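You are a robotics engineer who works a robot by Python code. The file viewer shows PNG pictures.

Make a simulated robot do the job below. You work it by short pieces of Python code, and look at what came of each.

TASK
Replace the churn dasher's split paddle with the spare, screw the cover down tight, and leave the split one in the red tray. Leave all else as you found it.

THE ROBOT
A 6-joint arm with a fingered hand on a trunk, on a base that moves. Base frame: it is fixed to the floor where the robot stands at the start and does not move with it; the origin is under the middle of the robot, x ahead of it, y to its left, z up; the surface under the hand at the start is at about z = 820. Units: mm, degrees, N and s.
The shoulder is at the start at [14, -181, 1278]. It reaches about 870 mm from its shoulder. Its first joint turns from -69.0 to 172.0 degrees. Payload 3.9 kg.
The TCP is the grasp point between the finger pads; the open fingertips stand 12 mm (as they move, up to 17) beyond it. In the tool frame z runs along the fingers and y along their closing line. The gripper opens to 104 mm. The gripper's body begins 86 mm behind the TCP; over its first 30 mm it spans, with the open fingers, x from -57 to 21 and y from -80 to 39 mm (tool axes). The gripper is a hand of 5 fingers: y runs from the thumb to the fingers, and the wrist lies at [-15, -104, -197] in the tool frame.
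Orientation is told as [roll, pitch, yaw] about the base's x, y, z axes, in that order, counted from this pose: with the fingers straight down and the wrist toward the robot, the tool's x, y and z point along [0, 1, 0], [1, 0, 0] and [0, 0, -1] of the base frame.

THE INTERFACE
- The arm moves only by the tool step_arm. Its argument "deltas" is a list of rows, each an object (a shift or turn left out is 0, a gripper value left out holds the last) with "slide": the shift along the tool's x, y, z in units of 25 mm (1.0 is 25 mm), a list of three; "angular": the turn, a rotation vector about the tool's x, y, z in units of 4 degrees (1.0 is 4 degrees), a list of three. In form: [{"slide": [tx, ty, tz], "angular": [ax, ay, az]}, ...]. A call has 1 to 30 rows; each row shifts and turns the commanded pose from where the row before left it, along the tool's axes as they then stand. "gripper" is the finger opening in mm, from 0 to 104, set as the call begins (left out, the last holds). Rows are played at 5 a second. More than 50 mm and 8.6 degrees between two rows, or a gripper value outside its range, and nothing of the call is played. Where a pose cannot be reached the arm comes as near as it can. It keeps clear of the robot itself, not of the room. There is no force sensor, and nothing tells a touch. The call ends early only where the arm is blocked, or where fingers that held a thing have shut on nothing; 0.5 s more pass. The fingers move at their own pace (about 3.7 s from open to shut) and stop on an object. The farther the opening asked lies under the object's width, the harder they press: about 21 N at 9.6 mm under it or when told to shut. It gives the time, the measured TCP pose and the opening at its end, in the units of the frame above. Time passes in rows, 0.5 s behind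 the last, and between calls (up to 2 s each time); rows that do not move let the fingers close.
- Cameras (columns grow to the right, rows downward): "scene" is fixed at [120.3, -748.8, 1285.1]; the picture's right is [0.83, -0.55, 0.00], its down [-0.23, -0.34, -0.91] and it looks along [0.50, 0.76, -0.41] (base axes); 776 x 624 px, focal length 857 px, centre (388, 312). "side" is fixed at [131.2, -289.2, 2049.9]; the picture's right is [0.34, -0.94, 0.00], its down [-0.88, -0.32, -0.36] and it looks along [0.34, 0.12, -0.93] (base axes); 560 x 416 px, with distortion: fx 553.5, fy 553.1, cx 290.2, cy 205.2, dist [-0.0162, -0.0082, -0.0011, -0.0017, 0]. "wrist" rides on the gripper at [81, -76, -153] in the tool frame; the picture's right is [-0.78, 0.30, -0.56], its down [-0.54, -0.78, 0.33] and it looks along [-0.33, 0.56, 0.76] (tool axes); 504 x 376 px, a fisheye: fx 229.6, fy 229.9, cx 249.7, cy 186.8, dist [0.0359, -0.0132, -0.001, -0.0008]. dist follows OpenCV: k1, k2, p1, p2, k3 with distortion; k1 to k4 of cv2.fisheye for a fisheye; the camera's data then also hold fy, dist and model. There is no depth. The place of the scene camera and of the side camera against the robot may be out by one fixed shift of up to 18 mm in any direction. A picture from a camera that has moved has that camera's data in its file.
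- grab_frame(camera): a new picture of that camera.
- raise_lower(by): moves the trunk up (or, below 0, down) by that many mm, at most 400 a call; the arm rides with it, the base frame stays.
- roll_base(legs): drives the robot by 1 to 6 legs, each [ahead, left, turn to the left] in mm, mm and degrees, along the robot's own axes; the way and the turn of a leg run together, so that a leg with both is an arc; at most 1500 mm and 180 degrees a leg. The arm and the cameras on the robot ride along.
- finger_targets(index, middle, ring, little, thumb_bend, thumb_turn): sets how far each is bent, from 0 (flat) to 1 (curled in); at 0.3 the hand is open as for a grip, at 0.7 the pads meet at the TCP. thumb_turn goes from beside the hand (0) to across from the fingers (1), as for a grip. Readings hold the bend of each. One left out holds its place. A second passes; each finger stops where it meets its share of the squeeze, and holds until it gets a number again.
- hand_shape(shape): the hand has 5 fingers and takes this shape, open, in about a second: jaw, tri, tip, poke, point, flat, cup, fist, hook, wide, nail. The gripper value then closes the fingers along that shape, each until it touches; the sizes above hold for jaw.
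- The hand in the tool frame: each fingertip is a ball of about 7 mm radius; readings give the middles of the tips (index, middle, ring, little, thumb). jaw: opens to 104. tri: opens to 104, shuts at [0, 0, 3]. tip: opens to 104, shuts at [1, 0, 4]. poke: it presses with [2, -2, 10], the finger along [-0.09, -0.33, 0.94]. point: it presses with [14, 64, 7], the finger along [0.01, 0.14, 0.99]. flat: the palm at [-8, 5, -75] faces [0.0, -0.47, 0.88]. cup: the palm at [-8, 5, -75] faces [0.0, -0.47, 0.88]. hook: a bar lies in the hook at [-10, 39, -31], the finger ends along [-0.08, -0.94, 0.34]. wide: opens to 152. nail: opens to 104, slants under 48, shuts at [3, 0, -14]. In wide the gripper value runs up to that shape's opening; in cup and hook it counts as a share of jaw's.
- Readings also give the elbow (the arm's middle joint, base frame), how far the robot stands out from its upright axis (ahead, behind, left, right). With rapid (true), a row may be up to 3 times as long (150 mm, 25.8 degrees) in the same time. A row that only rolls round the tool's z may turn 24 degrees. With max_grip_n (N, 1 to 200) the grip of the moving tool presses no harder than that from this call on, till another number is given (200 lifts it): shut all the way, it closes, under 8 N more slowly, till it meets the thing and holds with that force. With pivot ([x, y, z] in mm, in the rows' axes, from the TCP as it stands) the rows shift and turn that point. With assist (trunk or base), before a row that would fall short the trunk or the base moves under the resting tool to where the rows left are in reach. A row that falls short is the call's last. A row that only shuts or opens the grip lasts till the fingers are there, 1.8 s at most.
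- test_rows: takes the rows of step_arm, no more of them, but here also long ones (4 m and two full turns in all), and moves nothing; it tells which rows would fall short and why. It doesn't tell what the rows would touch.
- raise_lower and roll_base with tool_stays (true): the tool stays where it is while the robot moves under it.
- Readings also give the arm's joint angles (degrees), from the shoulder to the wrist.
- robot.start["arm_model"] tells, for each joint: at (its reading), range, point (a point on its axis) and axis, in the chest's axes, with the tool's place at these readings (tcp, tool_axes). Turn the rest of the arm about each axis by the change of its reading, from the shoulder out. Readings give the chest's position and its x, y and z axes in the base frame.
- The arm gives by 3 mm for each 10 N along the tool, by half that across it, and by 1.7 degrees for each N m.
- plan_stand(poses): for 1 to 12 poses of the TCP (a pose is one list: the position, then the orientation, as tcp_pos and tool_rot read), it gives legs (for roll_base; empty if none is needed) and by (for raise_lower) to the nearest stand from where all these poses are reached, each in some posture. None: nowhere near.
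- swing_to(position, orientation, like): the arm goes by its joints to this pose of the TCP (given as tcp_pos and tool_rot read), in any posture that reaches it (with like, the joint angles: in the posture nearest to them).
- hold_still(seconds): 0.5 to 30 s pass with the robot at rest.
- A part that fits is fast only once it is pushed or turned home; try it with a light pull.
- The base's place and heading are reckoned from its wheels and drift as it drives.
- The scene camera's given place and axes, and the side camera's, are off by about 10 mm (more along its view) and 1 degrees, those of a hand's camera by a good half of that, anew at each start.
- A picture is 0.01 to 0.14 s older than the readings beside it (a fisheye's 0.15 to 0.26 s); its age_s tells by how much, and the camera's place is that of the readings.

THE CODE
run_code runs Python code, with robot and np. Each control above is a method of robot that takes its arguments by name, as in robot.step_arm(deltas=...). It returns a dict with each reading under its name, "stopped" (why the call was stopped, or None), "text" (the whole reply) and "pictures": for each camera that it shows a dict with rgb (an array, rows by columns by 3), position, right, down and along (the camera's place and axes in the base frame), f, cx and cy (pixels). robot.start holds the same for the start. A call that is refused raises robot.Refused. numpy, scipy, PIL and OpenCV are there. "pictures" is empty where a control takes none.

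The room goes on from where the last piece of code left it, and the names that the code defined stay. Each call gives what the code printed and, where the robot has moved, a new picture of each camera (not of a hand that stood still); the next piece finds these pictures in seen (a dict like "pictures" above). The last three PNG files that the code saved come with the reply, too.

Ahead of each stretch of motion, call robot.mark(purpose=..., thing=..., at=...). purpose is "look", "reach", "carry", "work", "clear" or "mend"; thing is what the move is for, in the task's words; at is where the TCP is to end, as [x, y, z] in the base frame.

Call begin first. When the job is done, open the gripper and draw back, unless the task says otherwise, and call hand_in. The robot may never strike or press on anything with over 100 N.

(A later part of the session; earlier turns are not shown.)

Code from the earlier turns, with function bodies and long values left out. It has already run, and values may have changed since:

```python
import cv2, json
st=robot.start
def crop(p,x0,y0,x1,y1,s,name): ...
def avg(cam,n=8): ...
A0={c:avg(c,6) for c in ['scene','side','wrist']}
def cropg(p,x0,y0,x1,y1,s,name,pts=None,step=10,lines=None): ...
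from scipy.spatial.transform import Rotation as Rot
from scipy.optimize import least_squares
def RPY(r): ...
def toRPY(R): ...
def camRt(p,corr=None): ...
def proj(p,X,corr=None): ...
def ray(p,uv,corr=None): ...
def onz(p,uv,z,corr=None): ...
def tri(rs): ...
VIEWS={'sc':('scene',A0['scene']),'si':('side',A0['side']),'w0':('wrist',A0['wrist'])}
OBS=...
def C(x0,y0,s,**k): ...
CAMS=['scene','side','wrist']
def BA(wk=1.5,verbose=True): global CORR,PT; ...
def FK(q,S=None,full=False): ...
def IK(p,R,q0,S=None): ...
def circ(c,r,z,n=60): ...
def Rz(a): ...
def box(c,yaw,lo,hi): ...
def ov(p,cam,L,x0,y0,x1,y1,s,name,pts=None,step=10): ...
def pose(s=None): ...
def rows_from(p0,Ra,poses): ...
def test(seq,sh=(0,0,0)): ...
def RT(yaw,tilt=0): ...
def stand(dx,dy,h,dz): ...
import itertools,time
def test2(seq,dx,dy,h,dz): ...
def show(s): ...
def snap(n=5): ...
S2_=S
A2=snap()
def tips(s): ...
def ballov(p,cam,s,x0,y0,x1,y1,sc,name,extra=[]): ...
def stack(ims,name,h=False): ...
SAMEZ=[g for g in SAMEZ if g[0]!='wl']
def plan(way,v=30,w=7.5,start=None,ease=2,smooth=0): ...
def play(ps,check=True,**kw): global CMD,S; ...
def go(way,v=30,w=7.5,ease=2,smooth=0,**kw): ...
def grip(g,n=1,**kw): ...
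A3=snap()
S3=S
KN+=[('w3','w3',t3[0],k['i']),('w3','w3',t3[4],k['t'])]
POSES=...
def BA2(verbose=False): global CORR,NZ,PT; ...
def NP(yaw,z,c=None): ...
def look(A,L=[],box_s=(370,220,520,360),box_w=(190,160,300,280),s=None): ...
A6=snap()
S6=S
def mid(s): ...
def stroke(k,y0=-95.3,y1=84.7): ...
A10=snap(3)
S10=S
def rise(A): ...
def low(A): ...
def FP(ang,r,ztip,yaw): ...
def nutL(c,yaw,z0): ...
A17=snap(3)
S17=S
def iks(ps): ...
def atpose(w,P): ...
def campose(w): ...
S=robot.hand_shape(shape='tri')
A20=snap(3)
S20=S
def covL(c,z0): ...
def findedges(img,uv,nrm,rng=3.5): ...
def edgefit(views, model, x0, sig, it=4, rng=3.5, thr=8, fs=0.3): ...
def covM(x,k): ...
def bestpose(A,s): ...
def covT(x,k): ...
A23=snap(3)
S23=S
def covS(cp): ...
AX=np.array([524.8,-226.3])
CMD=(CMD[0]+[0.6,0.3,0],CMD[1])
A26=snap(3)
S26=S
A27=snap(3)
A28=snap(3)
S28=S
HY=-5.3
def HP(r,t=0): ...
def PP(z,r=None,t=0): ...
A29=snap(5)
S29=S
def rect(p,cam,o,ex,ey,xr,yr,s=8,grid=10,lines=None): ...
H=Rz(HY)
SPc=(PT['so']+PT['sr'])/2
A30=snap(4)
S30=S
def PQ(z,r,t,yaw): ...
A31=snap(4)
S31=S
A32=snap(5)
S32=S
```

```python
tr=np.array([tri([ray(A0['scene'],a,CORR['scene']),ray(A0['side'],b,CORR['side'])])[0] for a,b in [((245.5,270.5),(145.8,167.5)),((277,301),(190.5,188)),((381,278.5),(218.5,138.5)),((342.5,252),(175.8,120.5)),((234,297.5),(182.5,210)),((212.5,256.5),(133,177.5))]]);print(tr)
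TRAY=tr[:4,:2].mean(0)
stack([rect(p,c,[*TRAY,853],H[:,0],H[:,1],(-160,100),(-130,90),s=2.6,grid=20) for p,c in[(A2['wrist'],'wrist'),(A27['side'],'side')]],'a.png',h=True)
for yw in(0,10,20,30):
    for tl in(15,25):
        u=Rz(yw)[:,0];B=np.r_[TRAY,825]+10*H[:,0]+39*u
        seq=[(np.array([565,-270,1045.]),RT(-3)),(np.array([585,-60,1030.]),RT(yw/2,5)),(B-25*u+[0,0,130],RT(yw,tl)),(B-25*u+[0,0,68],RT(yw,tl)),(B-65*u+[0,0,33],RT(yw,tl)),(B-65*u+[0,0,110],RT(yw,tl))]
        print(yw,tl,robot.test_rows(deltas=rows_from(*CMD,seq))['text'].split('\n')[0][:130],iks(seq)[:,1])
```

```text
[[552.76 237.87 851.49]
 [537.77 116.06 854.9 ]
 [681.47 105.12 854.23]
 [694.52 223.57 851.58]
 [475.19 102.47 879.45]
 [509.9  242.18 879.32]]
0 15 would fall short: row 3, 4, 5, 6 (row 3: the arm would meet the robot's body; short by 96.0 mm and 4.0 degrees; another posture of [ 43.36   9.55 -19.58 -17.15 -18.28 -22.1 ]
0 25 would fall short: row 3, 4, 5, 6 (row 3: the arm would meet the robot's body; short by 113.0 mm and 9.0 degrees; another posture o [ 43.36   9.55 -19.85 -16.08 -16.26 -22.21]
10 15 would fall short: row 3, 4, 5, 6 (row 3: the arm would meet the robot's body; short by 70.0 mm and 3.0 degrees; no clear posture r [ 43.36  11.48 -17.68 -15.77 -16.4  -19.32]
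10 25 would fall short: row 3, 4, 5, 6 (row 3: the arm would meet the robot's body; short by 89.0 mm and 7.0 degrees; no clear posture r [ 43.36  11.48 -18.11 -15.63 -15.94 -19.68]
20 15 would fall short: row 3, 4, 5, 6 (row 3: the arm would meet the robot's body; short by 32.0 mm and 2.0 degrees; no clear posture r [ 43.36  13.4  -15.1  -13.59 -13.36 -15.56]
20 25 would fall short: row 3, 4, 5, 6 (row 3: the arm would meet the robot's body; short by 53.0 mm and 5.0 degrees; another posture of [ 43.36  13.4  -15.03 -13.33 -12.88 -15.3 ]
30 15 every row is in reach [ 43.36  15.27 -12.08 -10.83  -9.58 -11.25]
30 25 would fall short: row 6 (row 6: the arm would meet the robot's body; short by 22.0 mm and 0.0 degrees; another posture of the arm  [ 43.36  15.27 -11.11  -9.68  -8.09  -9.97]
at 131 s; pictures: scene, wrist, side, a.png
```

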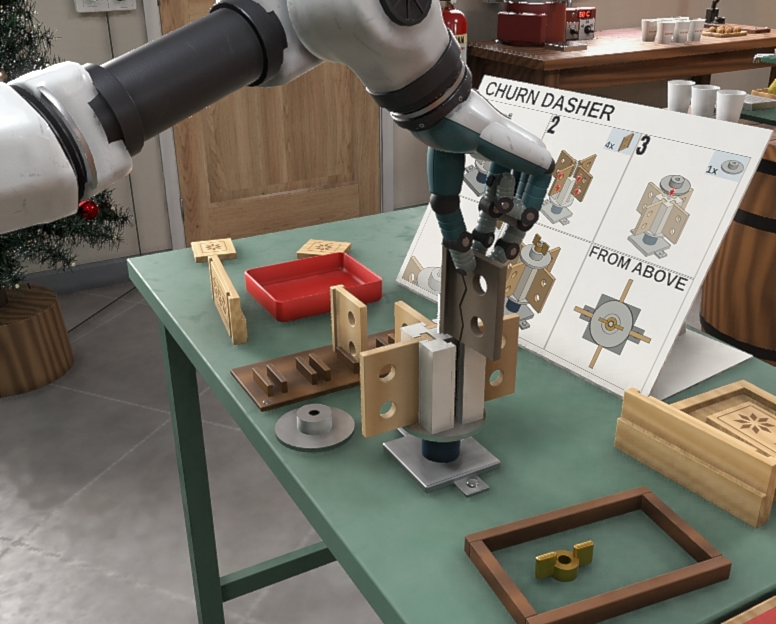

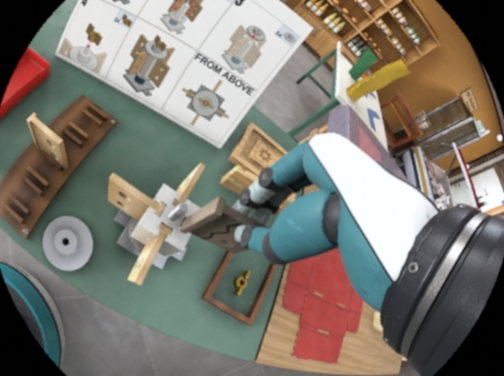

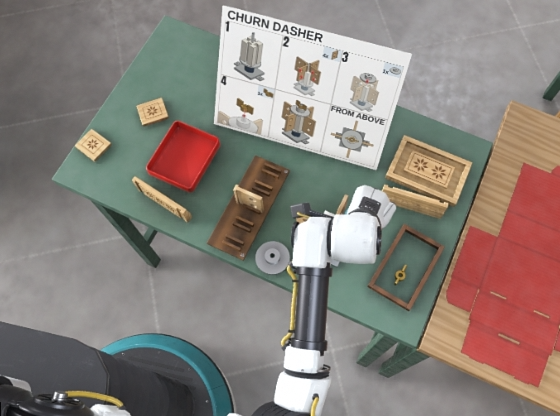

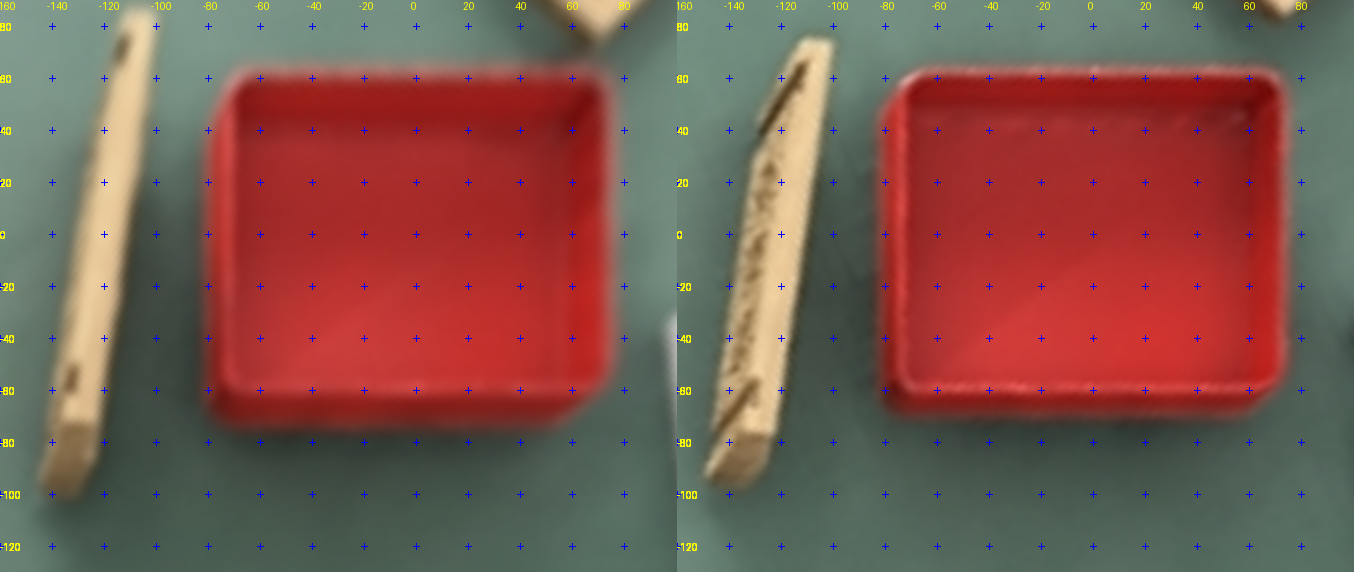

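```python
yw,tl=37,17
u=Rz(yw)[:,0];B=np.r_[TRAY,825.3]+8*H[:,0]+0*H[:,1]+39*u
RTr=RT(yw,tl)
p_touch=B-RTr@np.array([1.5,-10,73.5])+[0,0,0.7]
robot.mark(purpose='carry',thing='split paddle',at=p_touch.tolist())
ps=plan([(np.array([562,-272,1046.]),RT(-3)),(np.array([580,-170,1046.]),RT(6,2)),(np.array([600,20,1025.]),RT(26,8)),(p_touch+[-3,-6,62],RTr),(p_touch+[0,0,9],RTr)],v=34,smooth=1.0)
ps+=plan([(p_touch,RTr)],v=4,ease=1,start=ps[-1])
print(np.array([p for p,_ in ps[:6]]))
play(ps)
A33=snap(3);S33=S
cropg(A33['scene'],230,170,400,335,6,'a.png');cropg(A33['wrist'],130,140,330,330,5,'b.png')
```

```text
[[ 532.71 -273.12 1038.69]
 [ 549.72 -266.86 1042.69]
 [ 565.65 -246.05 1045.77]
 [ 572.22 -214.09 1046.  ]
 [ 577.69 -181.2  1045.49]
 [ 582.17 -148.26 1043.41]]
err [-1.32  0.49  0.99] [ 0.04 -0.22 -0.03]
{'stopped': None, 't': 135.7, 'tcp_pos': [645.8, 185.5, 900.2], 'tool_rot': [-0.1, -17.2, 37.0], 'finger_gap': 0.7, 'bend': [0.69, 0.7, 1.0, 1.0, 0.67, 1.0], 'joint angles': [35.8, -9.1, 0.0, 56.6, 20.8, -44.6, -35.8]}
tips [[8.2, 5.5, 4.9], [-8.1, 6.9, 3.8], [-25.4, -3.3, -65.8], [-36.9, -4.7, -71.3], [0.3, -11.5, 2.8]]
at 136 s; pictures: scene, wrist, side, a.png, b.png
```

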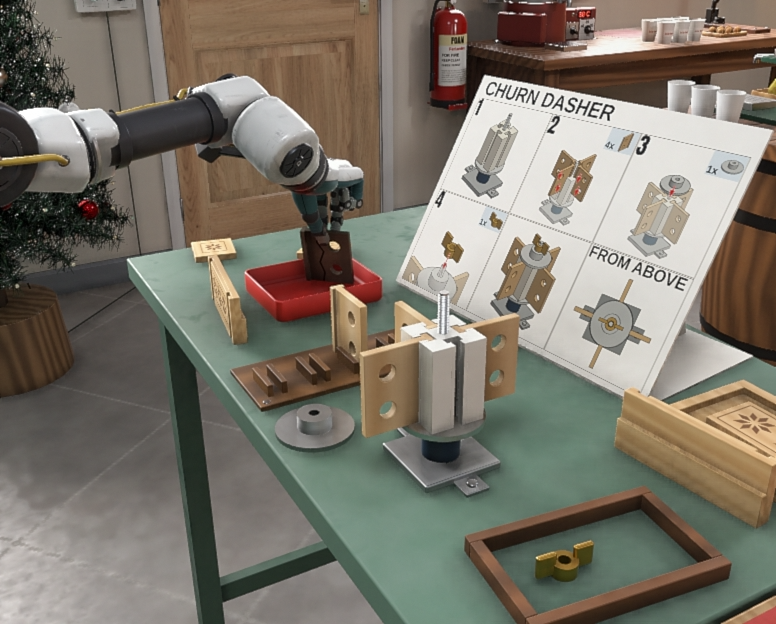

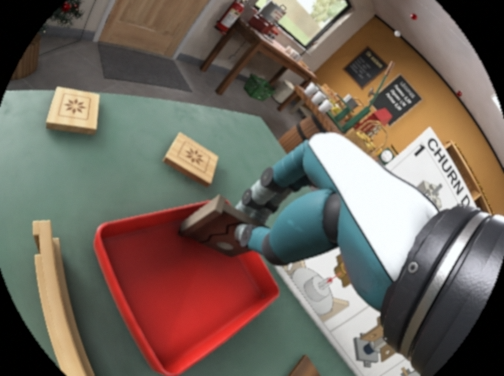

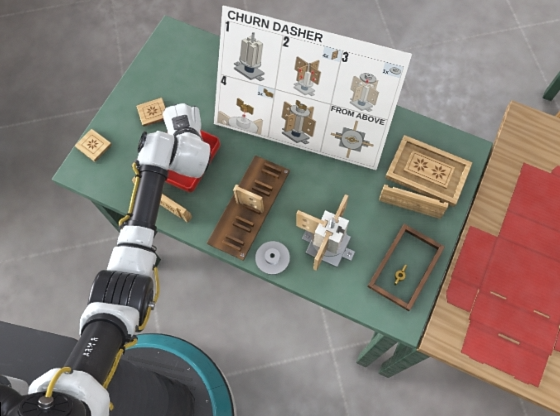

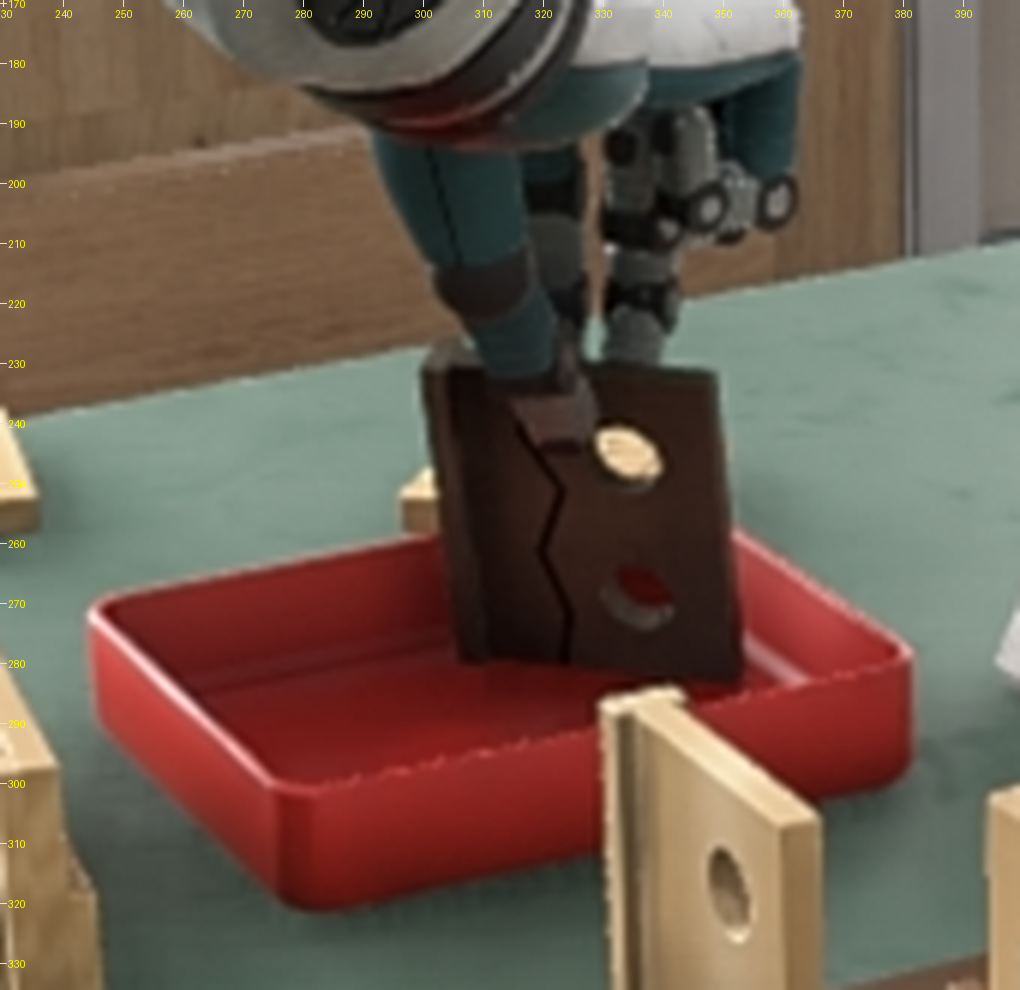

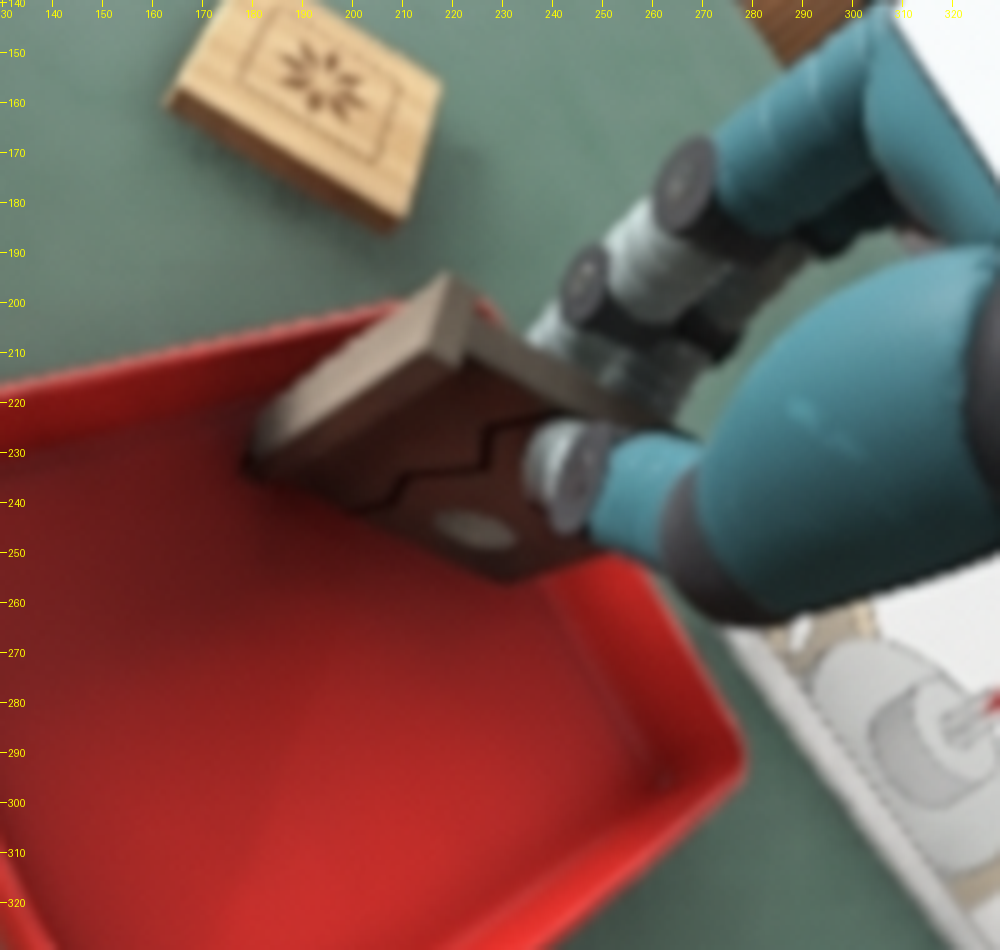

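```python
B2=B-3*u;TH=np.array([1.5,-26.5,3]);ez=np.array([0,0,1.])
def arc(al,du=0,dz=0):
    a=np.radians(al);T=B2+u*(-68*np.sin(a)-4*np.cos(a)+du)+ez*(68*np.cos(a)-4*np.sin(a)+dz);return (T-RTr@TH,RTr)
print(CMD[0],arc(22)[0],arc(30)[0])
ps=[CMD]*2+[(CMD[0]+(arc(28)[0]-CMD[0])*f,RTr) for f in(.1,.25,.45,.7,1)]+[arc(a) for a in(34,41,48,55,62,68)]+[arc(71,du,dz) for du,dz in[(-3,0),(-9,0),(-15,1),(-21,4),(-24,12),(-24,30),(-22,55)]]
print(np.array([H.T@(p+RTr@TH-np.r_[TRAY,825.3]) for p,_ in ps[-8:]]))
play(ps,gripper=36)
A34=snap(3);S34=S
cropg(A34['scene'],230,170,400,335,6,'a.png')
```

```text
[647.12 185.01 899.21] [650.48 187.54 897.47] [643.87 182.56 892.81]
[[-13.11 -19.21  21.76]
 [-16.11 -21.94  18.36]
 [-20.55 -25.98  18.36]
 [-24.99 -30.01  19.36]
 [-29.42 -34.05  22.36]
 [-31.64 -36.07  30.36]
 [-31.64 -36.07  48.36]
 [-30.16 -34.73  73.36]]
err [-0.03  1.51 -0.97] [0. 0. 0.]
{'stopped': None, 't': 141.0, 'tcp_pos': [603.8, 153.9, 908.3], 'tool_rot': [0.0, -17.0, 37.0], 'finger_gap': 36.0, 'bend': [0.56, 0.56, 0.95, 0.96, 0.56, 1.0], 'joint angles': [25.4, -7.7, 0.0, 75.6, 20.3, -53.6, -34.1]}
tips [[8.7, 24.4, 3.6], [-7.9, 25.2, 3.4], [-25.2, -7.3, -56.3], [-36.5, -7.8, -61.8], [0.2, -25.6, 2.8]]
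at 141 s; pictures: scene, wrist, side, a.png
```

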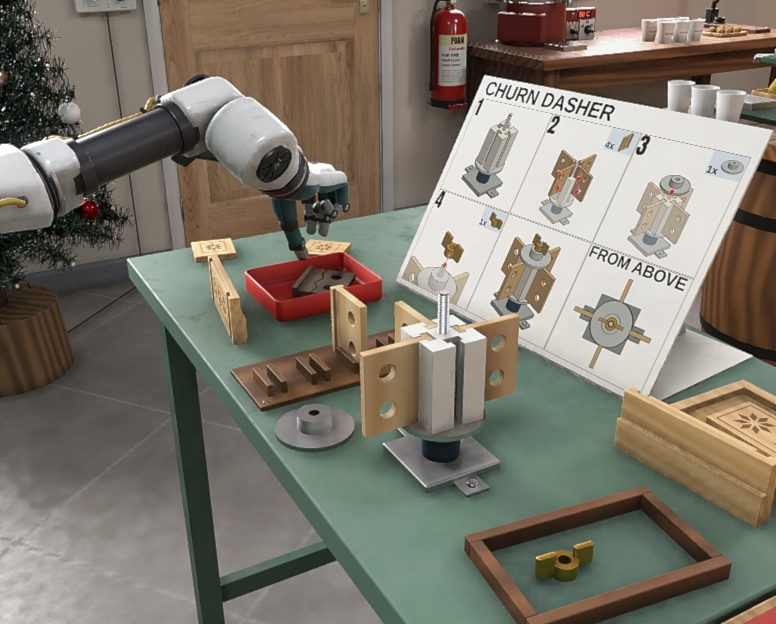

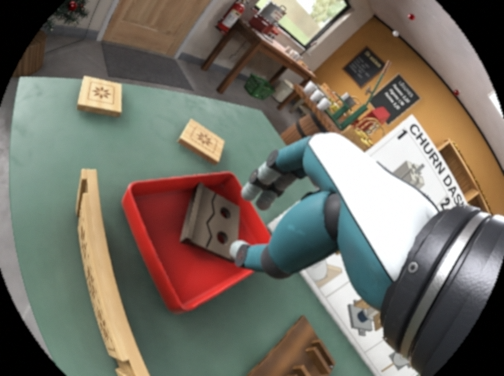

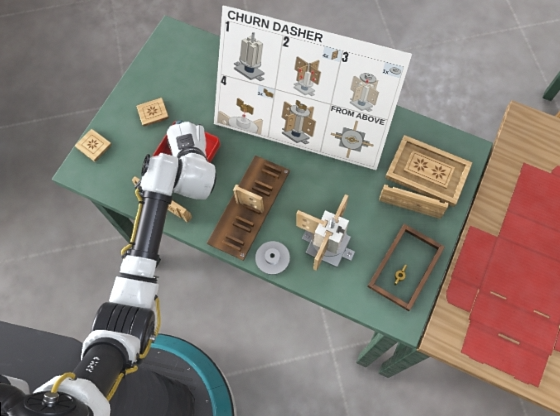

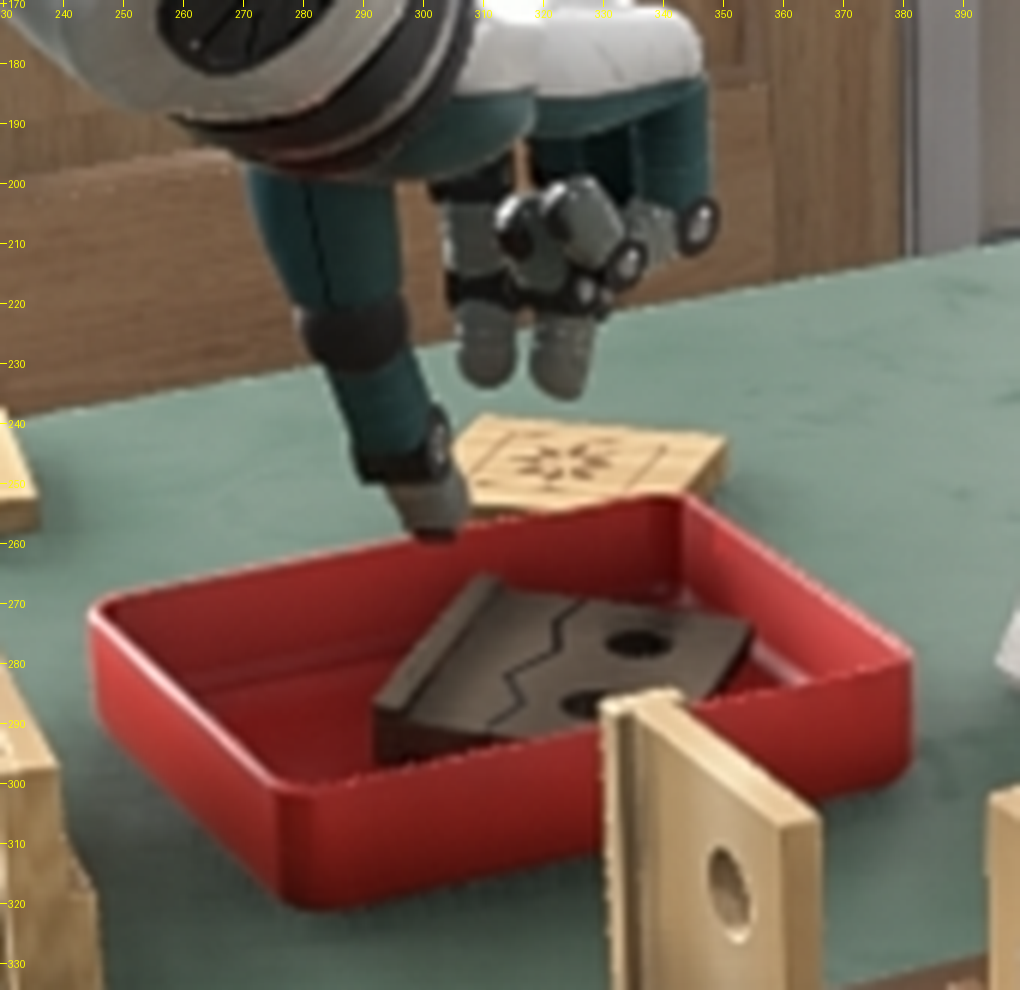

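```python
SP=SPc[:2]-0.3*H[:2,1]+1.5*H[:2,0]
robot.mark(purpose='reach',thing='spare paddle',at=[*SP,902.5])
go([(np.array([590,100,950.]),RT(25,10)),(np.r_[SP,950],RT(HY)),(np.r_[SP,924],RT(HY))],v=30,smooth=1.0,gripper=28)
A35=snap(5);S35=S;C35=CMD;print(bestpose(A35,S)[0]-CMD[0])
w35=atpose(A35['wrist'],CMD)
stack([rect(p,c,[*CMD[0][:2],z],H[:,0],H[:,1],(-30,30),(-45,45),s=8) for p,c,z in[(w35,'wrist',905.5),(A34['scene'],'scene',907.2),(A34['side'],'side',907.2)]],'a.png',h=True)
look(dict(A35,wrist=w35),box_s=(290,240,410,380)) if False else cropg(A35['scene'],290,240,410,380,7,'b.png')
```

```text
err [-0.29  0.35 -2.3 ] [-0.12 -0.19  0.1 ]
{'stopped': None, 't': 143.4, 'tcp_pos': [555.0, -25.0, 921.7], 'tool_rot': [-0.1, -0.2, -5.2], 'finger_gap': 26.8, 'bend': [0.59, 0.6, 0.95, 0.96, 0.59, 1.0], 'joint angles': [18.8, 1.1, 0.0, 89.1, -7.2, -71.5, 12.7]}
tips [[8.9, 21.3, 3.6], [-8.7, 21.2, 3.5], [-24.9, -6.8, -55.7], [-37.2, -8.0, -61.7], [0.8, -20.1, 2.5]]
[ 0.   -0.06 -1.88]
at 143 s; pictures: scene, wrist, side, a.png, b.png
```

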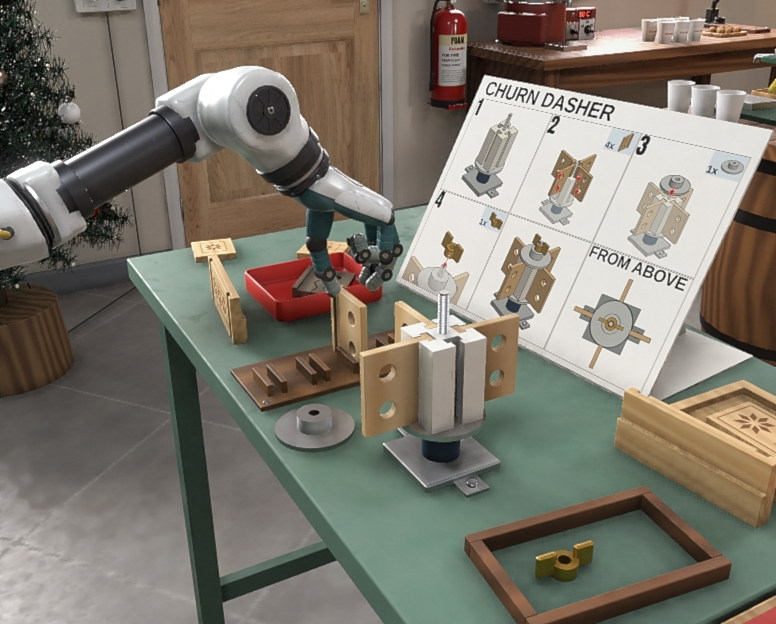

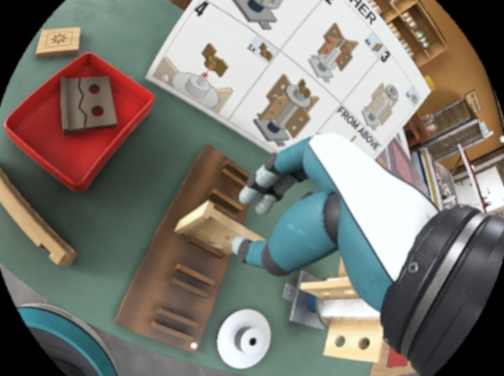

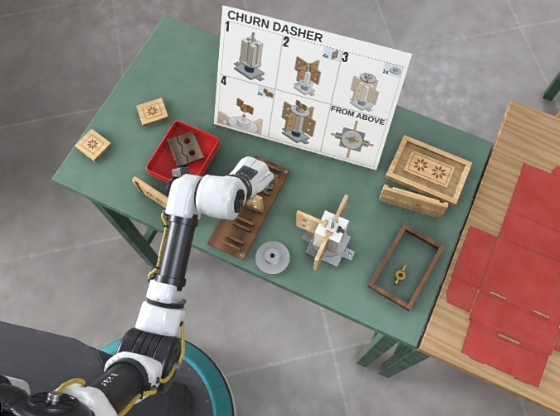

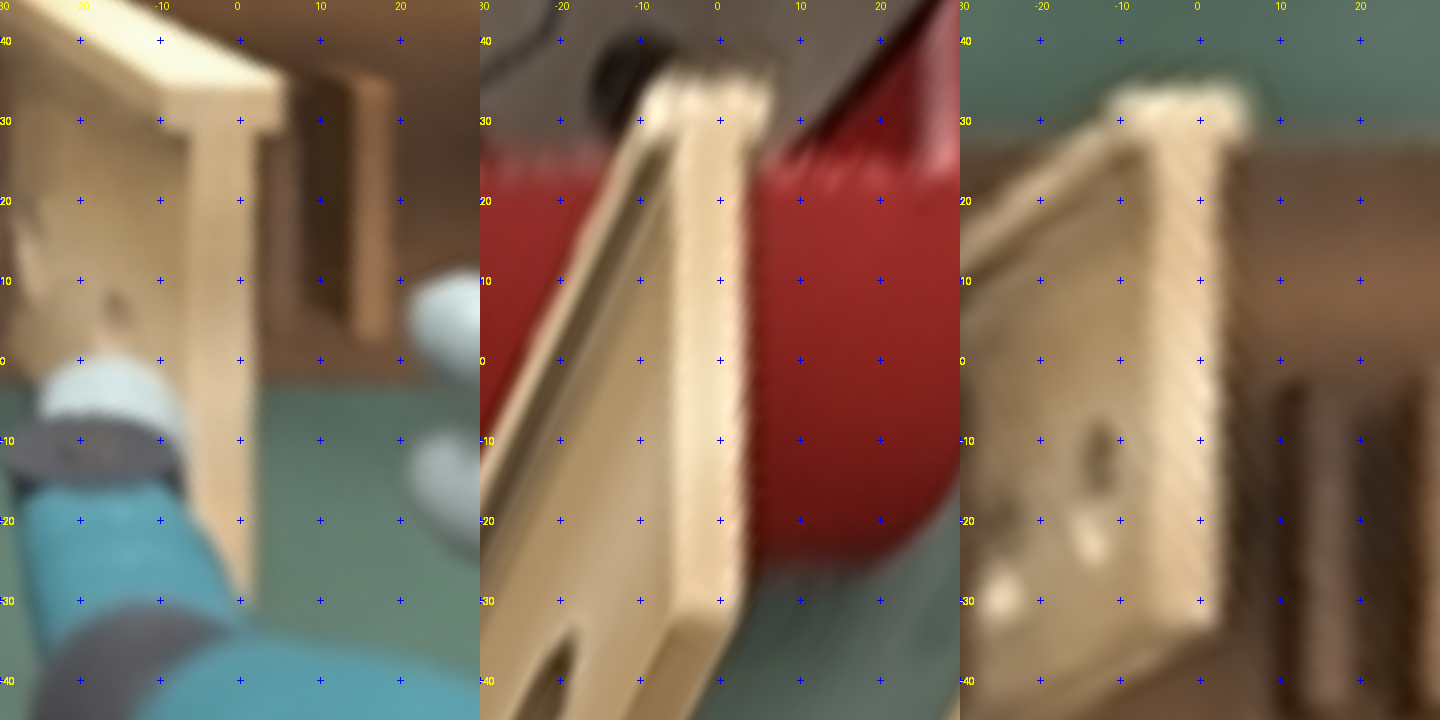

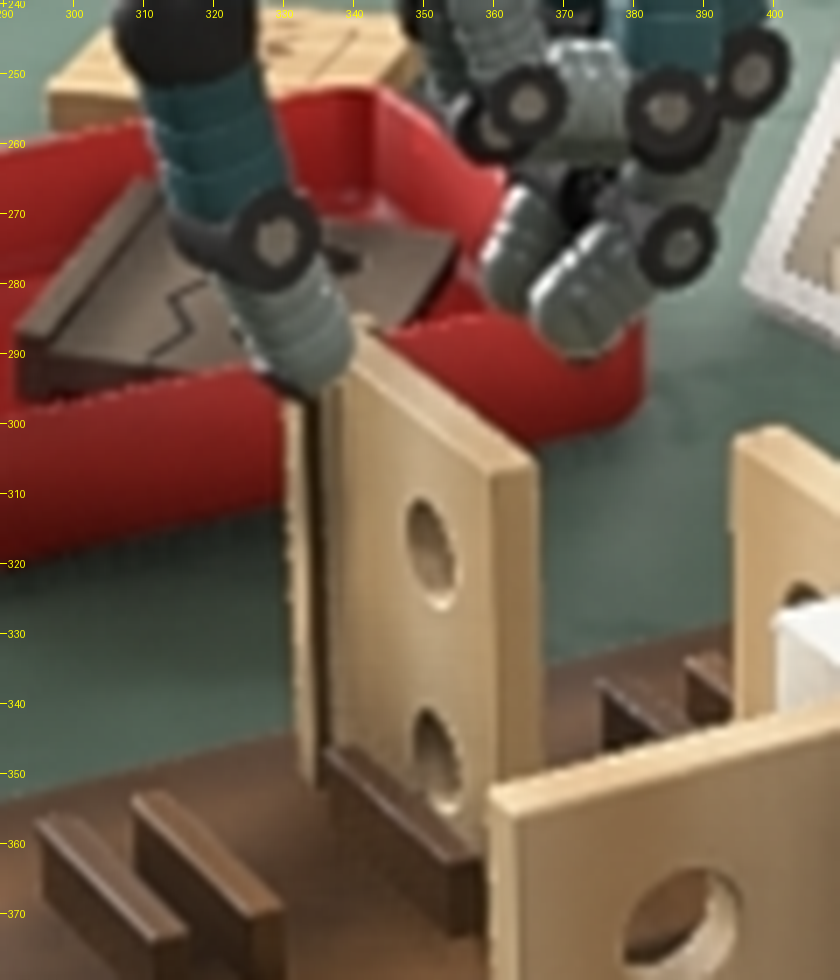

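```python
CMD=(CMD[0]+[0,0,-1.0],CMD[1])
SP=SP-0.6*H[:2,0]-0.2*H[:2,1]
go([(np.r_[SP,902.5],RT(HY))],v=8)
play([CMD]*11,gripper=0,max_grip_n=15)
A36=snap(4);S36=S;C36=CMD
robot.mark(purpose='carry',thing='spare paddle',at=PP(946)[0].tolist())
go([(np.r_[SP,930],RT(HY))],v=7,ease=2)
A37=snap(4);S37=S;C37=CMD
stack([cropg(A['scene'],310,245,400,380,6,None) for A in(A36,A37)],'a.png',h=True)
stack([cropg(A['wrist'],170,180,280,270,6,None) for A in(A36,A37)],'b.png',h=True)
```

```text
err [-1.78  0.39  0.3 ] [-0.22 -0.18  0.1 ]
{'stopped': None, 't': 144.8, 'tcp_pos': [552.9, -25.1, 902.8], 'tool_rot': [-0.2, -0.2, -5.2], 'finger_gap': 26.8, 'bend': [0.59, 0.6, 0.95, 0.96, 0.59, 1.0], 'joint angles': [18.1, 0.9, 0.0, 86.4, -7.6, -68.1, 13.2]}
tips [[8.9, 21.3, 3.6], [-8.7, 21.2, 3.5], [-24.9, -6.8, -55.7], [-37.2, -8.0, -61.7], [0.8, -20.1, 2.5]]
err [-1.48  0.19  0.5 ] [-0.23 -0.28  0.2 ]
{'stopped': None, 't': 148.4, 'tcp_pos': [553.2, -25.3, 903.0], 'tool_rot': [-0.2, -0.3, -5.1], 'finger_gap': 3.1, 'bend': [0.7, 0.7, 1.0, 1.0, 0.68, 1.0], 'joint angles': [18.1, 0.9, 0.0, 86.5, -7.6, -68.1, 13.1]}
tips [[9.9, 8.1, 3.1], [-7.8, 7.2, 4.2], [-24.7, -3.7, -64.8], [-37.3, -6.6, -70.4], [-0.6, -9.7, 3.2]]
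err [0.62 1.39 0.5 ] [-0.22 -0.18  0.1 ]
{'stopped': None, 't': 149.9, 'tcp_pos': [555.3, -24.1, 930.5], 'tool_rot': [-0.2, -0.2, -5.2], 'finger_gap': 3.0, 'bend': [0.7, 0.7, 1.0, 1.0, 0.68, 1.0], 'joint angles': [19.2, 1.0, 0.0, 90.2, -7.3, -72.9, 12.5]}
tips [[9.9, 8.1, 3.1], [-7.8, 7.2, 4.2], [-24.7, -3.7, -64.8], [-37.3, -6.6, -70.4], [-0.6, -9.7, 3.2]]
at 150 s; pictures: scene, wrist, side, a.png, b.png
```

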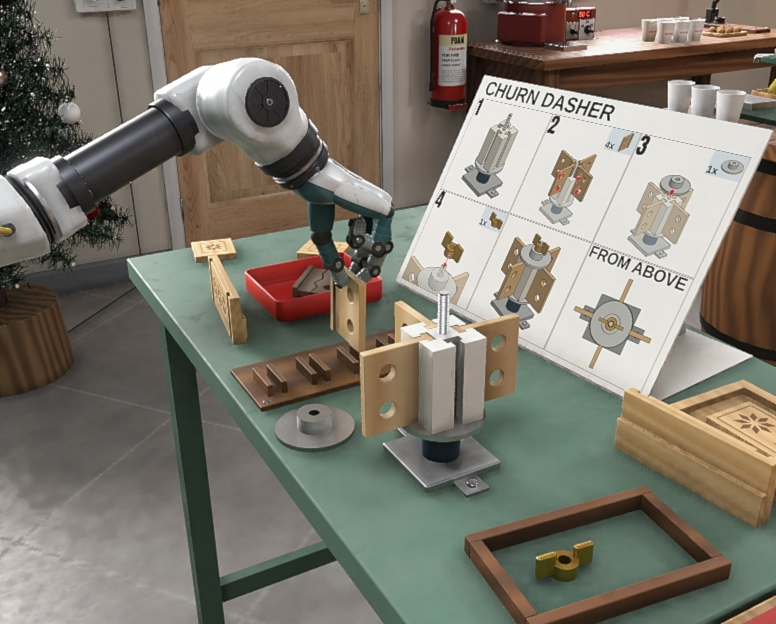

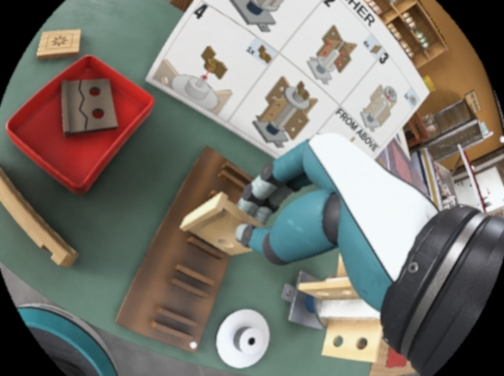

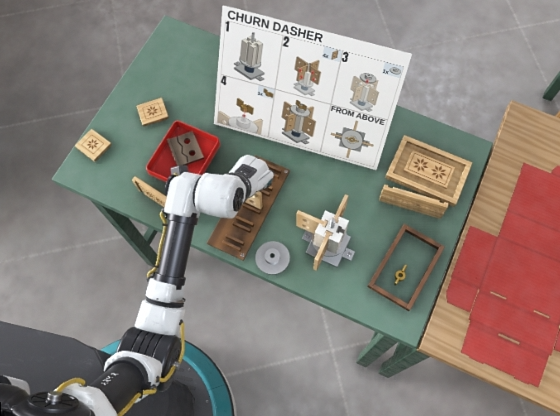

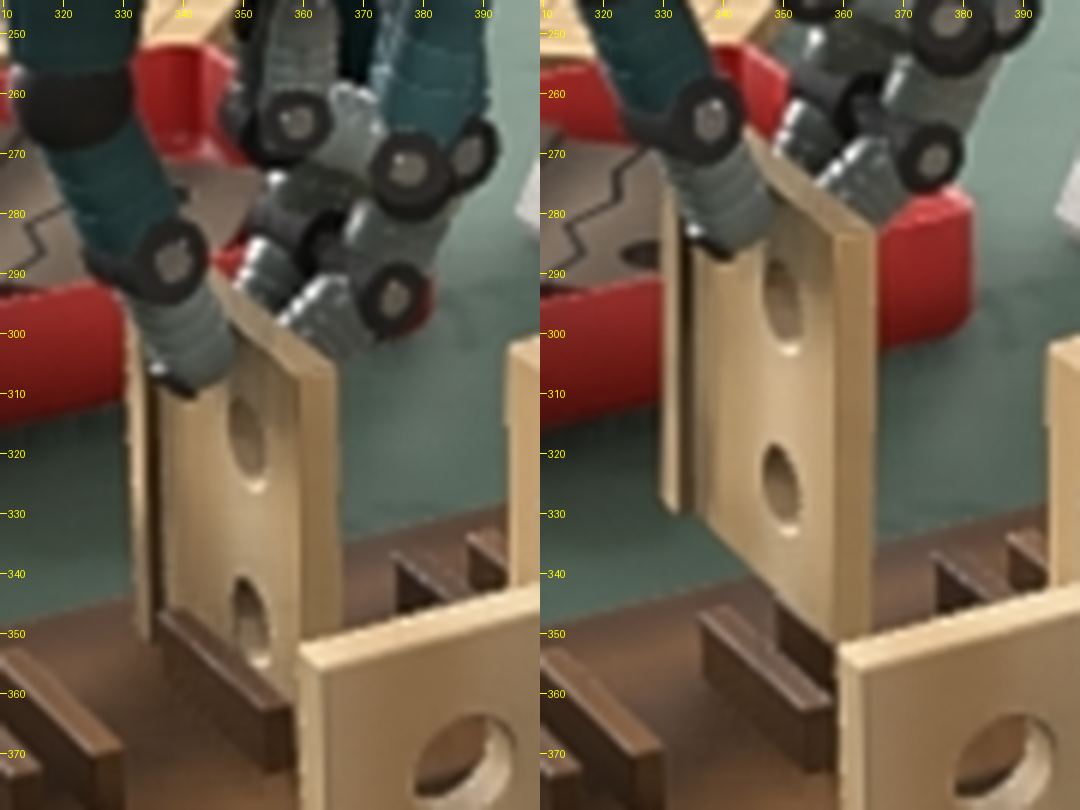

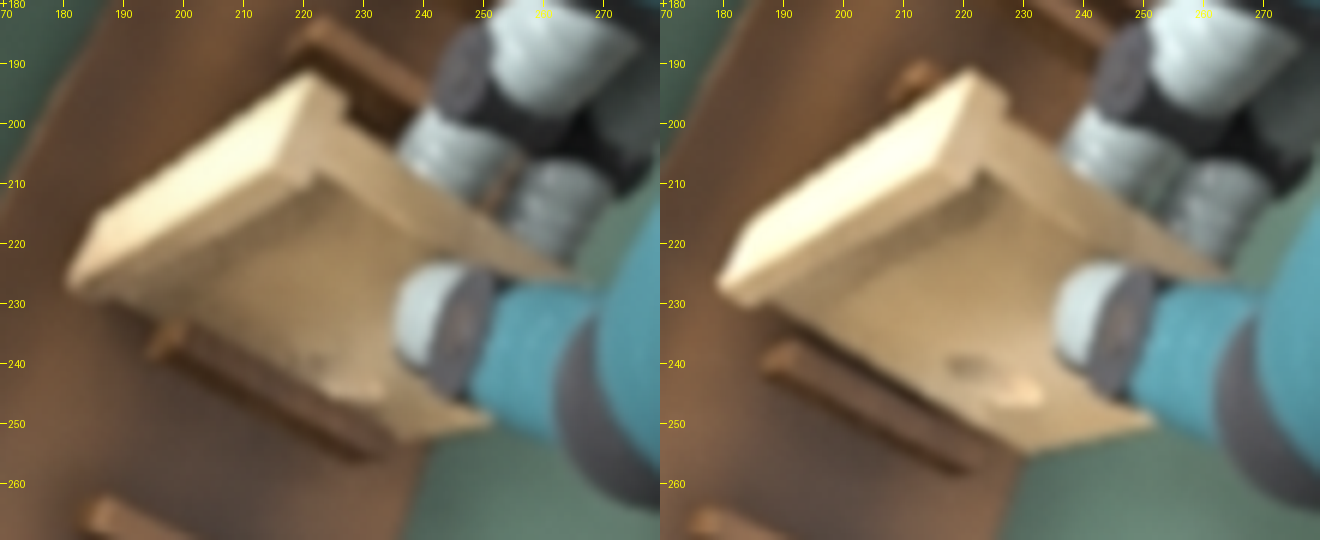

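```python
def hidden(X,c,boxes):
    hid=np.zeros(len(X),bool)
    for o,R,lo,hi in boxes:
        a=(X-o)@R;d=(c-o)@R-a;d=np.where(np.abs(d)<1e-9,1e-9,d)
        t1=(np.array(lo)+.08-a)/d;t2=(np.array(hi)-.08-a)/d
        tn=np.minimum(t1,t2).max(1);tf=np.maximum(t1,t2).min(1);hid|=(tn<tf)&(tf>0)&(tn<1)
    return hid
def padV(d):
    wr,wb,a1,a2,Hh=d;a0=12.2
    o=np.array([[-wr,-a0],[wr,-a0],[wr,-a1],[wb,-a1],[wb,-a2],[-wb,-a2],[-wb,-a1],[-wr,-a1]])+[0,15.2]
    return np.r_[np.c_[o,np.zeros(8)],np.c_[o,np.full(8,Hh)]]
PE=[(i,(i+1)%8) for i in range(8)]+[(8+i,8+(i+1)%8) for i in range(8)]+[(i,i+8) for i in(0,1,2,4,5,7)]
def padB(o,R,d): return [(o,R,(-d[0],15.2-d[2],0),(d[0],3,d[4])),(o,R,(-d[1],15.2-d[3],0),(d[1],0,d[4]))]
def hubV(d):
    hw,sw,nw,r0,r1=d
    q=np.array([[-hw,-hw],[-nw,-hw],[-nw,-r1],[-sw,-r1],[-sw,-r0],[sw,-r0],[sw,-r1],[nw,-r1],[nw,-hw]])
    o=np.concatenate([q@Rz(90*k)[:2,:2].T for k in range(4)]);return np.r_[np.c_[o,np.zeros(36)],np.c_[o,np.full(36,-79.)]]
HE=[(i,(i+1)%36) for i in range(36)]+[(i,i+36) for i in(0,9,18,27)]
def hubB(o,R,d): return [(o,R,(-d[0],-d[0],-79),(d[0],d[0],0)),(o,R,(-6,-6,0),(6,6,39))]
def PR(y): return np.array(y[:3]),Rz(HY)@Rot.from_rotvec(np.radians(y[3:6])).as_matrix()
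def samples(V,E,sp,mg):
    W=[]
    for i,j in E:
        L=np.linalg.norm(V[i]-V[j])
        if L<2*mg: continue
        for f in np.linspace(mg/L,1-mg/L,max(1,int((L-2*mg)/sp)+1)): W.append((i,j,f))
    W=np.array(W);return W[:,0].astype(int),W[:,1].astype(int),W[:,2:3]
def spts(V,W): return V[W[0]]*(1-W[2])+V[W[1]]*W[2]
def measure(p,corr,Vw,E,boxes,rng,mask=None,thr=9):
    R,c=camRt(p,corr);mmpp=np.linalg.norm(Vw.mean(0)-c)/p['f']
    W=samples(Vw,E,1.5*mmpp,1.6*mmpp);X=spts(Vw,W);uv=proj(p,X,corr);h,w_=p['rgb'].shape[:2]
    ok=~hidden(X,c,boxes)&(uv[:,0]>5)&(uv[:,1]>5)&(uv[:,0]<w_-5)&(uv[:,1]<h-5)
    if mask is not None: ok&=~mask(uv)
    W=tuple(a[ok] for a in W);X=X[ok];uv=uv[ok];T=Vw[W[1]]-Vw[W[0]]
    d=proj(p,X+1e-3*T,corr)-uv;d/=np.linalg.norm(d,axis=1)[:,None];n=np.stack([-d[:,1],d[:,0]],1)
    e,g=findedges(p['rgb'],uv,n,rng);return W,e,n,np.where(g>thr,np.minimum(g/25,1),0)
from matplotlib.path import Path as MPath
```

```text
Traceback (most recent call last):
  File "code58", line 38, in <module>
    from matplotlib.path import Path as MPath
ModuleNotFoundError: No module named 'matplotlib'
at 150 s; pictures: none, as the robot has not moved
```

```python
def pmask(*polys):
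    ps_=[np.array(q,np.float32) for q in polys]
    return lambda uv:np.array([any(cv2.pointPolygonTest(q,(float(a),float(b)),False)>=0 for q in ps_) for a,b in uv],bool)
MW_closed=pmask([(230,209),(240,182),(310,125),(504,125),(504,376),(330,300),(270,268),(246,254),(231,242),(231,222),(250,219),(240,212)])
MW_open=pmask([(240,190),(250,165),(310,125),(504,125),(504,376),(330,300),(275,285),(232,277),(222,255),(232,234),(262,236),(262,218),(240,204)])
MW_tip=pmask([(246,200),(250,165),(310,125),(504,125),(504,376),(330,300),(275,290),(222,280),(220,250),(262,236)])
EV={'w29':(A29,S29,['hub','sp'],MW_open),'w30':(A30,S30,['hub','sp'],MW_closed),'w31':(A31,S31,['hub','sp'],MW_closed),'w32':(A32,S32,['hub','sp'],MW_closed),
    'w35':(A35,S35,['sp'],MW_open),'w28':(A28,S28,['sp'],MW_open),'w20':(A20,S20,['sp'],MW_tip),'w23':(A23,S23,['sp'],MW_open),'w10':(A10,S10,['sp'],MW_tip),'w6':(A6,S6,['sp'],MW_tip),'w17':(A17,S17,['sp'],MW_tip),'w26':(A26,S26,['sp'],MW_open)}
EP={k:atpose(v[0]['wrist'],bestpose(v[0],v[1])) for k,v in EV.items()}
for k,v in EV.items(): POSES[k]=bestpose(v[0],v[1])[0]
for k,A,s in[('w0',A0,st),('w2',A2,S2_),('w3',A3,S3)]: VIEWS[k]=('wrist',atpose(A['wrist'],bestpose(A,s)))
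HUB=np.array([*AX,951.3,0,0,0]);HD=np.array([27,7.7,4.6,11.5,19]);PD=np.array([7,4,18.2,79,78.])
SPP=np.r_[SPc[:2]+31.5*H[:2,1],828.5,0,0,0]
lift={'w29':0,'w30':0,'w31':19,'w32':90}
def BA3():
    global CORR,PT,HUB,HD,PD,SPP,XB,NZ
    names=sorted(PT);pn=list(POSES);o=21+6*len(pn);o2=o+3*len(names)
    def toRep(X,pid,x):
        X=np.atleast_2d(X)
        if pid in('w0','w1'): X=X@Rz(x[20]).T+[x[18],x[19],0]
        d=x[21+6*pn.index(pid):][:6];c=POSES[pid]
        return (X-c)@Rot.from_rotvec(np.radians(d[3:])).as_matrix().T+c+d[:3]
    def objs(x):
        y=x[o2:];ho,hR=PR(np.r_[y[:3],0,0,y[3]]);so,sR=PR(np.r_[y[9:12],0,0,y[12]])
        return {'hub':(hubV(y[4:9])@hR.T+ho,HE),'sp':(padV(y[13:18])@sR.T+so,PE)},hubB(ho,hR,y[4:9])+padB(so,sR,y[13:18])+[(so,sR,(-12,-64,-5),(12,-10,16))]
    x=np.concatenate([*[CORR[c] for c in CAMS],np.zeros(o-18),np.ravel([PT[n] for n in names]),HUB[[0,1,2,5]],HD,SPP[[0,1,2,5]],PD]);x00=x.copy()
    ev=[(k,'wrist',EP[k],v[2],v[3]) for k,v in EV.items()]+[(None,'scene',A34['scene'],['hub','sp'],pmask([(357,350),(400,338),(400,440),(357,440)])),(None,'side',A34['side'],['hub','sp'],None)]
    for it,rng in enumerate([2.5,1.5,1.2]):
        O,Bx=objs(x);ME=[]
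        for pid,cam,p,os_,mk in ev:
            bx=list(Bx)
            if pid in lift and lift[pid]: bx+=padB(np.r_[HP(15.2),872+lift[pid]],H,PD+[1.5,1.5,0,0,0])
            for ob in os_:
                V=O[ob][0] if pid is None else toRep(O[ob][0],pid,x)
                b2=bx if pid is None else [(toRep(b[0],pid,x)[0],Rot.from_rotvec(np.radians(x[24+6*pn.index(pid):][:3])).as_matrix()@b[1],b[2],b[3]) for b in bx]
                ME.append((pid,cam,p,ob,*measure(p,x[6*CAMS.index(cam):][:6],V,O[ob][1],b2,rng,mk)))
        def res(x,rep=False):
            co={c:x[6*i:6*i+6] for i,c in enumerate(CAMS)}; X=dict(zip(names,x[o:o2].reshape(-1,3))); r=[];O,_=objs(x)
            for v in OBS:
                c,p=VIEWS[v]; ns=list(OBS[v]);Y=np.array([X[n] for n in ns])
                if c=='wrist':Y=toRep(Y,v,x)
                r.append(((proj(p,Y,co[c])-np.array([OBS[v][n] for n in ns]))/0.4).ravel())
            for (v,pid),ks in itertools.groupby(KN,lambda k:k[:2]):
                ks=list(ks);c,p=VIEWS[v];Xk=np.array([k[2] for k in ks])
                r.append(((proj(p,Xk if c=='wrist' else 2*Xk-toRep(Xk,pid,x),co[c])-np.array([k[3] for k in ks]))/2).ravel())
            for pid,cam,p,ob,W,e,n,w in ME:
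                Y=spts(O[ob][0],W);Y=Y if pid is None else toRep(Y,pid,x)
                q=((proj(p,Y,co[cam])-e)*n).sum(1);r.append(q*w/0.6)
                if rep: print(pid,cam,ob,(w>0).sum(),np.round(np.median(np.abs(q[w>0])),2))
            for g in SAMEZ:
                z=np.array([X[n][2] for n in g if n in X]); r.append((z-z.mean())/0.4)
            r.append(co['scene']/[14,14,18,1,1,1]);r.append(co['side']/[14,14,18,1,1,1]);r.append(co['wrist']/[5,5,7,.6,.6,.6])
            r.append(x[18:21]/[3,3,.3]);r.append((x[21:o].reshape(-1,6)/[.55,.55,.45,.06,.06,.06]).ravel());r.append((x[o2:]-x00[o2:])/3)
            return np.concatenate(r)
        s=least_squares(res,x,loss='soft_l1',f_scale=1,max_nfev=8);x=s.x
    res(x,True)
    CORR={c:x[6*i:6*i+6] for i,c in enumerate(CAMS)};PT=dict(zip(names,x[o:o2].reshape(-1,3)));y=x[o2:]
    HUB=np.r_[y[:3],0,0,y[3]];HD=y[4:9];SPP=np.r_[y[9:12],0,0,y[12]];PD=y[13:18];NZ=dict(zip(pn,x[21:o].reshape(-1,6)))
    print(CORR,'\nhub',HUB,HD,'\nsp',SPP,PD,'\n',x[21:o].reshape(-1,6),PT['e1'],PT['stud'])
CORR_old=dict(CORR);print(CORR_old)
t0=time.time();BA3();print(time.time()-t0)
```

```text
{'scene': array([-4.02, 13.78,  1.03, -0.12,  0.36,  0.53]), 'side': array([-6.55,  7.39, 19.7 ,  0.84, -0.23,  0.05]), 'wrist': array([-0.68,  7.57, -1.2 ,  0.21,  0.33,  0.36])}
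w29 wrist hub 300 0.29
w29 wrist sp 158 0.11
w30 wrist hub 306 0.3
w30 wrist sp 172 0.1
w31 wrist hub 305 0.2
w31 wrist sp 167 0.1
w32 wrist hub 212 0.15
w32 wrist sp 131 0.09
w35 wrist sp 218 0.3
w28 wrist sp 277 0.12
w20 wrist sp 183 0.09
w23 wrist sp 23 0.51
w10 wrist sp 93 0.18
w6 wrist sp 60 0.26
w17 wrist sp 73 0.17
w26 wrist sp 182 0.1
None scene hub 313 0.13
None scene sp 218 0.13
None side hub 126 0.2
None side sp 90 0.14
{'scene': array([-3.05, 10.26, -5.03, -0.53,  0.27,  0.66]), 'side': array([-12.12,   1.59,  15.55,   0.53,   0.01,  -0.14]), 'wrist': array([-1.27,  7.07, -0.56,  0.22,  0.24,  0.03])} 
hub [ 525.37 -226.04  949.07    0.      0.     -0.09] [27.19  7.93  4.45 11.5  19.24] 
sp [556.05   6.73 825.37   0.     0.     0.3 ] [ 7.12  4.17 18.53 78.87 78.59] 
 [[ 0.08 -0.28 -0.48 -0.01 -0.02  0.02]
 [-0.22  0.12 -0.22  0.    0.    0.  ]
 [ 0.01  0.27 -0.34  0.02  0.    0.04]
 [-0.69 -0.18  1.33  0.   -0.    0.02]
 [-0.17  0.43 -1.39 -0.28  0.01 -0.08]
 [-0.48 -0.91 -0.53  0.04 -0.03 -0.05]
 [ 0.06  0.04  1.28 -0.12  0.02  0.01]
 [-0.17  0.19  0.54  0.03 -0.01  0.01]
 [-0.09  1.11 -0.15  0.03 -0.01  0.02]
 [-0.17  0.09  0.22  0.07  0.    0.01]
 [ 0.34 -1.09  0.02 -0.02 -0.01 -0.  ]
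 [ 1.21  1.76  0.16  0.02  0.   -0.02]
 [ 0.39 -0.04  0.18  0.01 -0.02 -0.02]
 [ 0.26 -1.31 -0.34 -0.04 -0.01 -0.  ]
 [-1.73 -0.37 -0.06 -0.01  0.02  0.02]
 [ 1.3   0.22  0.23  0.04 -0.   -0.02]] [ 673.41 -304.25  817.92] [ 524.61 -225.94  986.92]
11.773495435714722
at 150 s; pictures: none, as the robot has not moved
```

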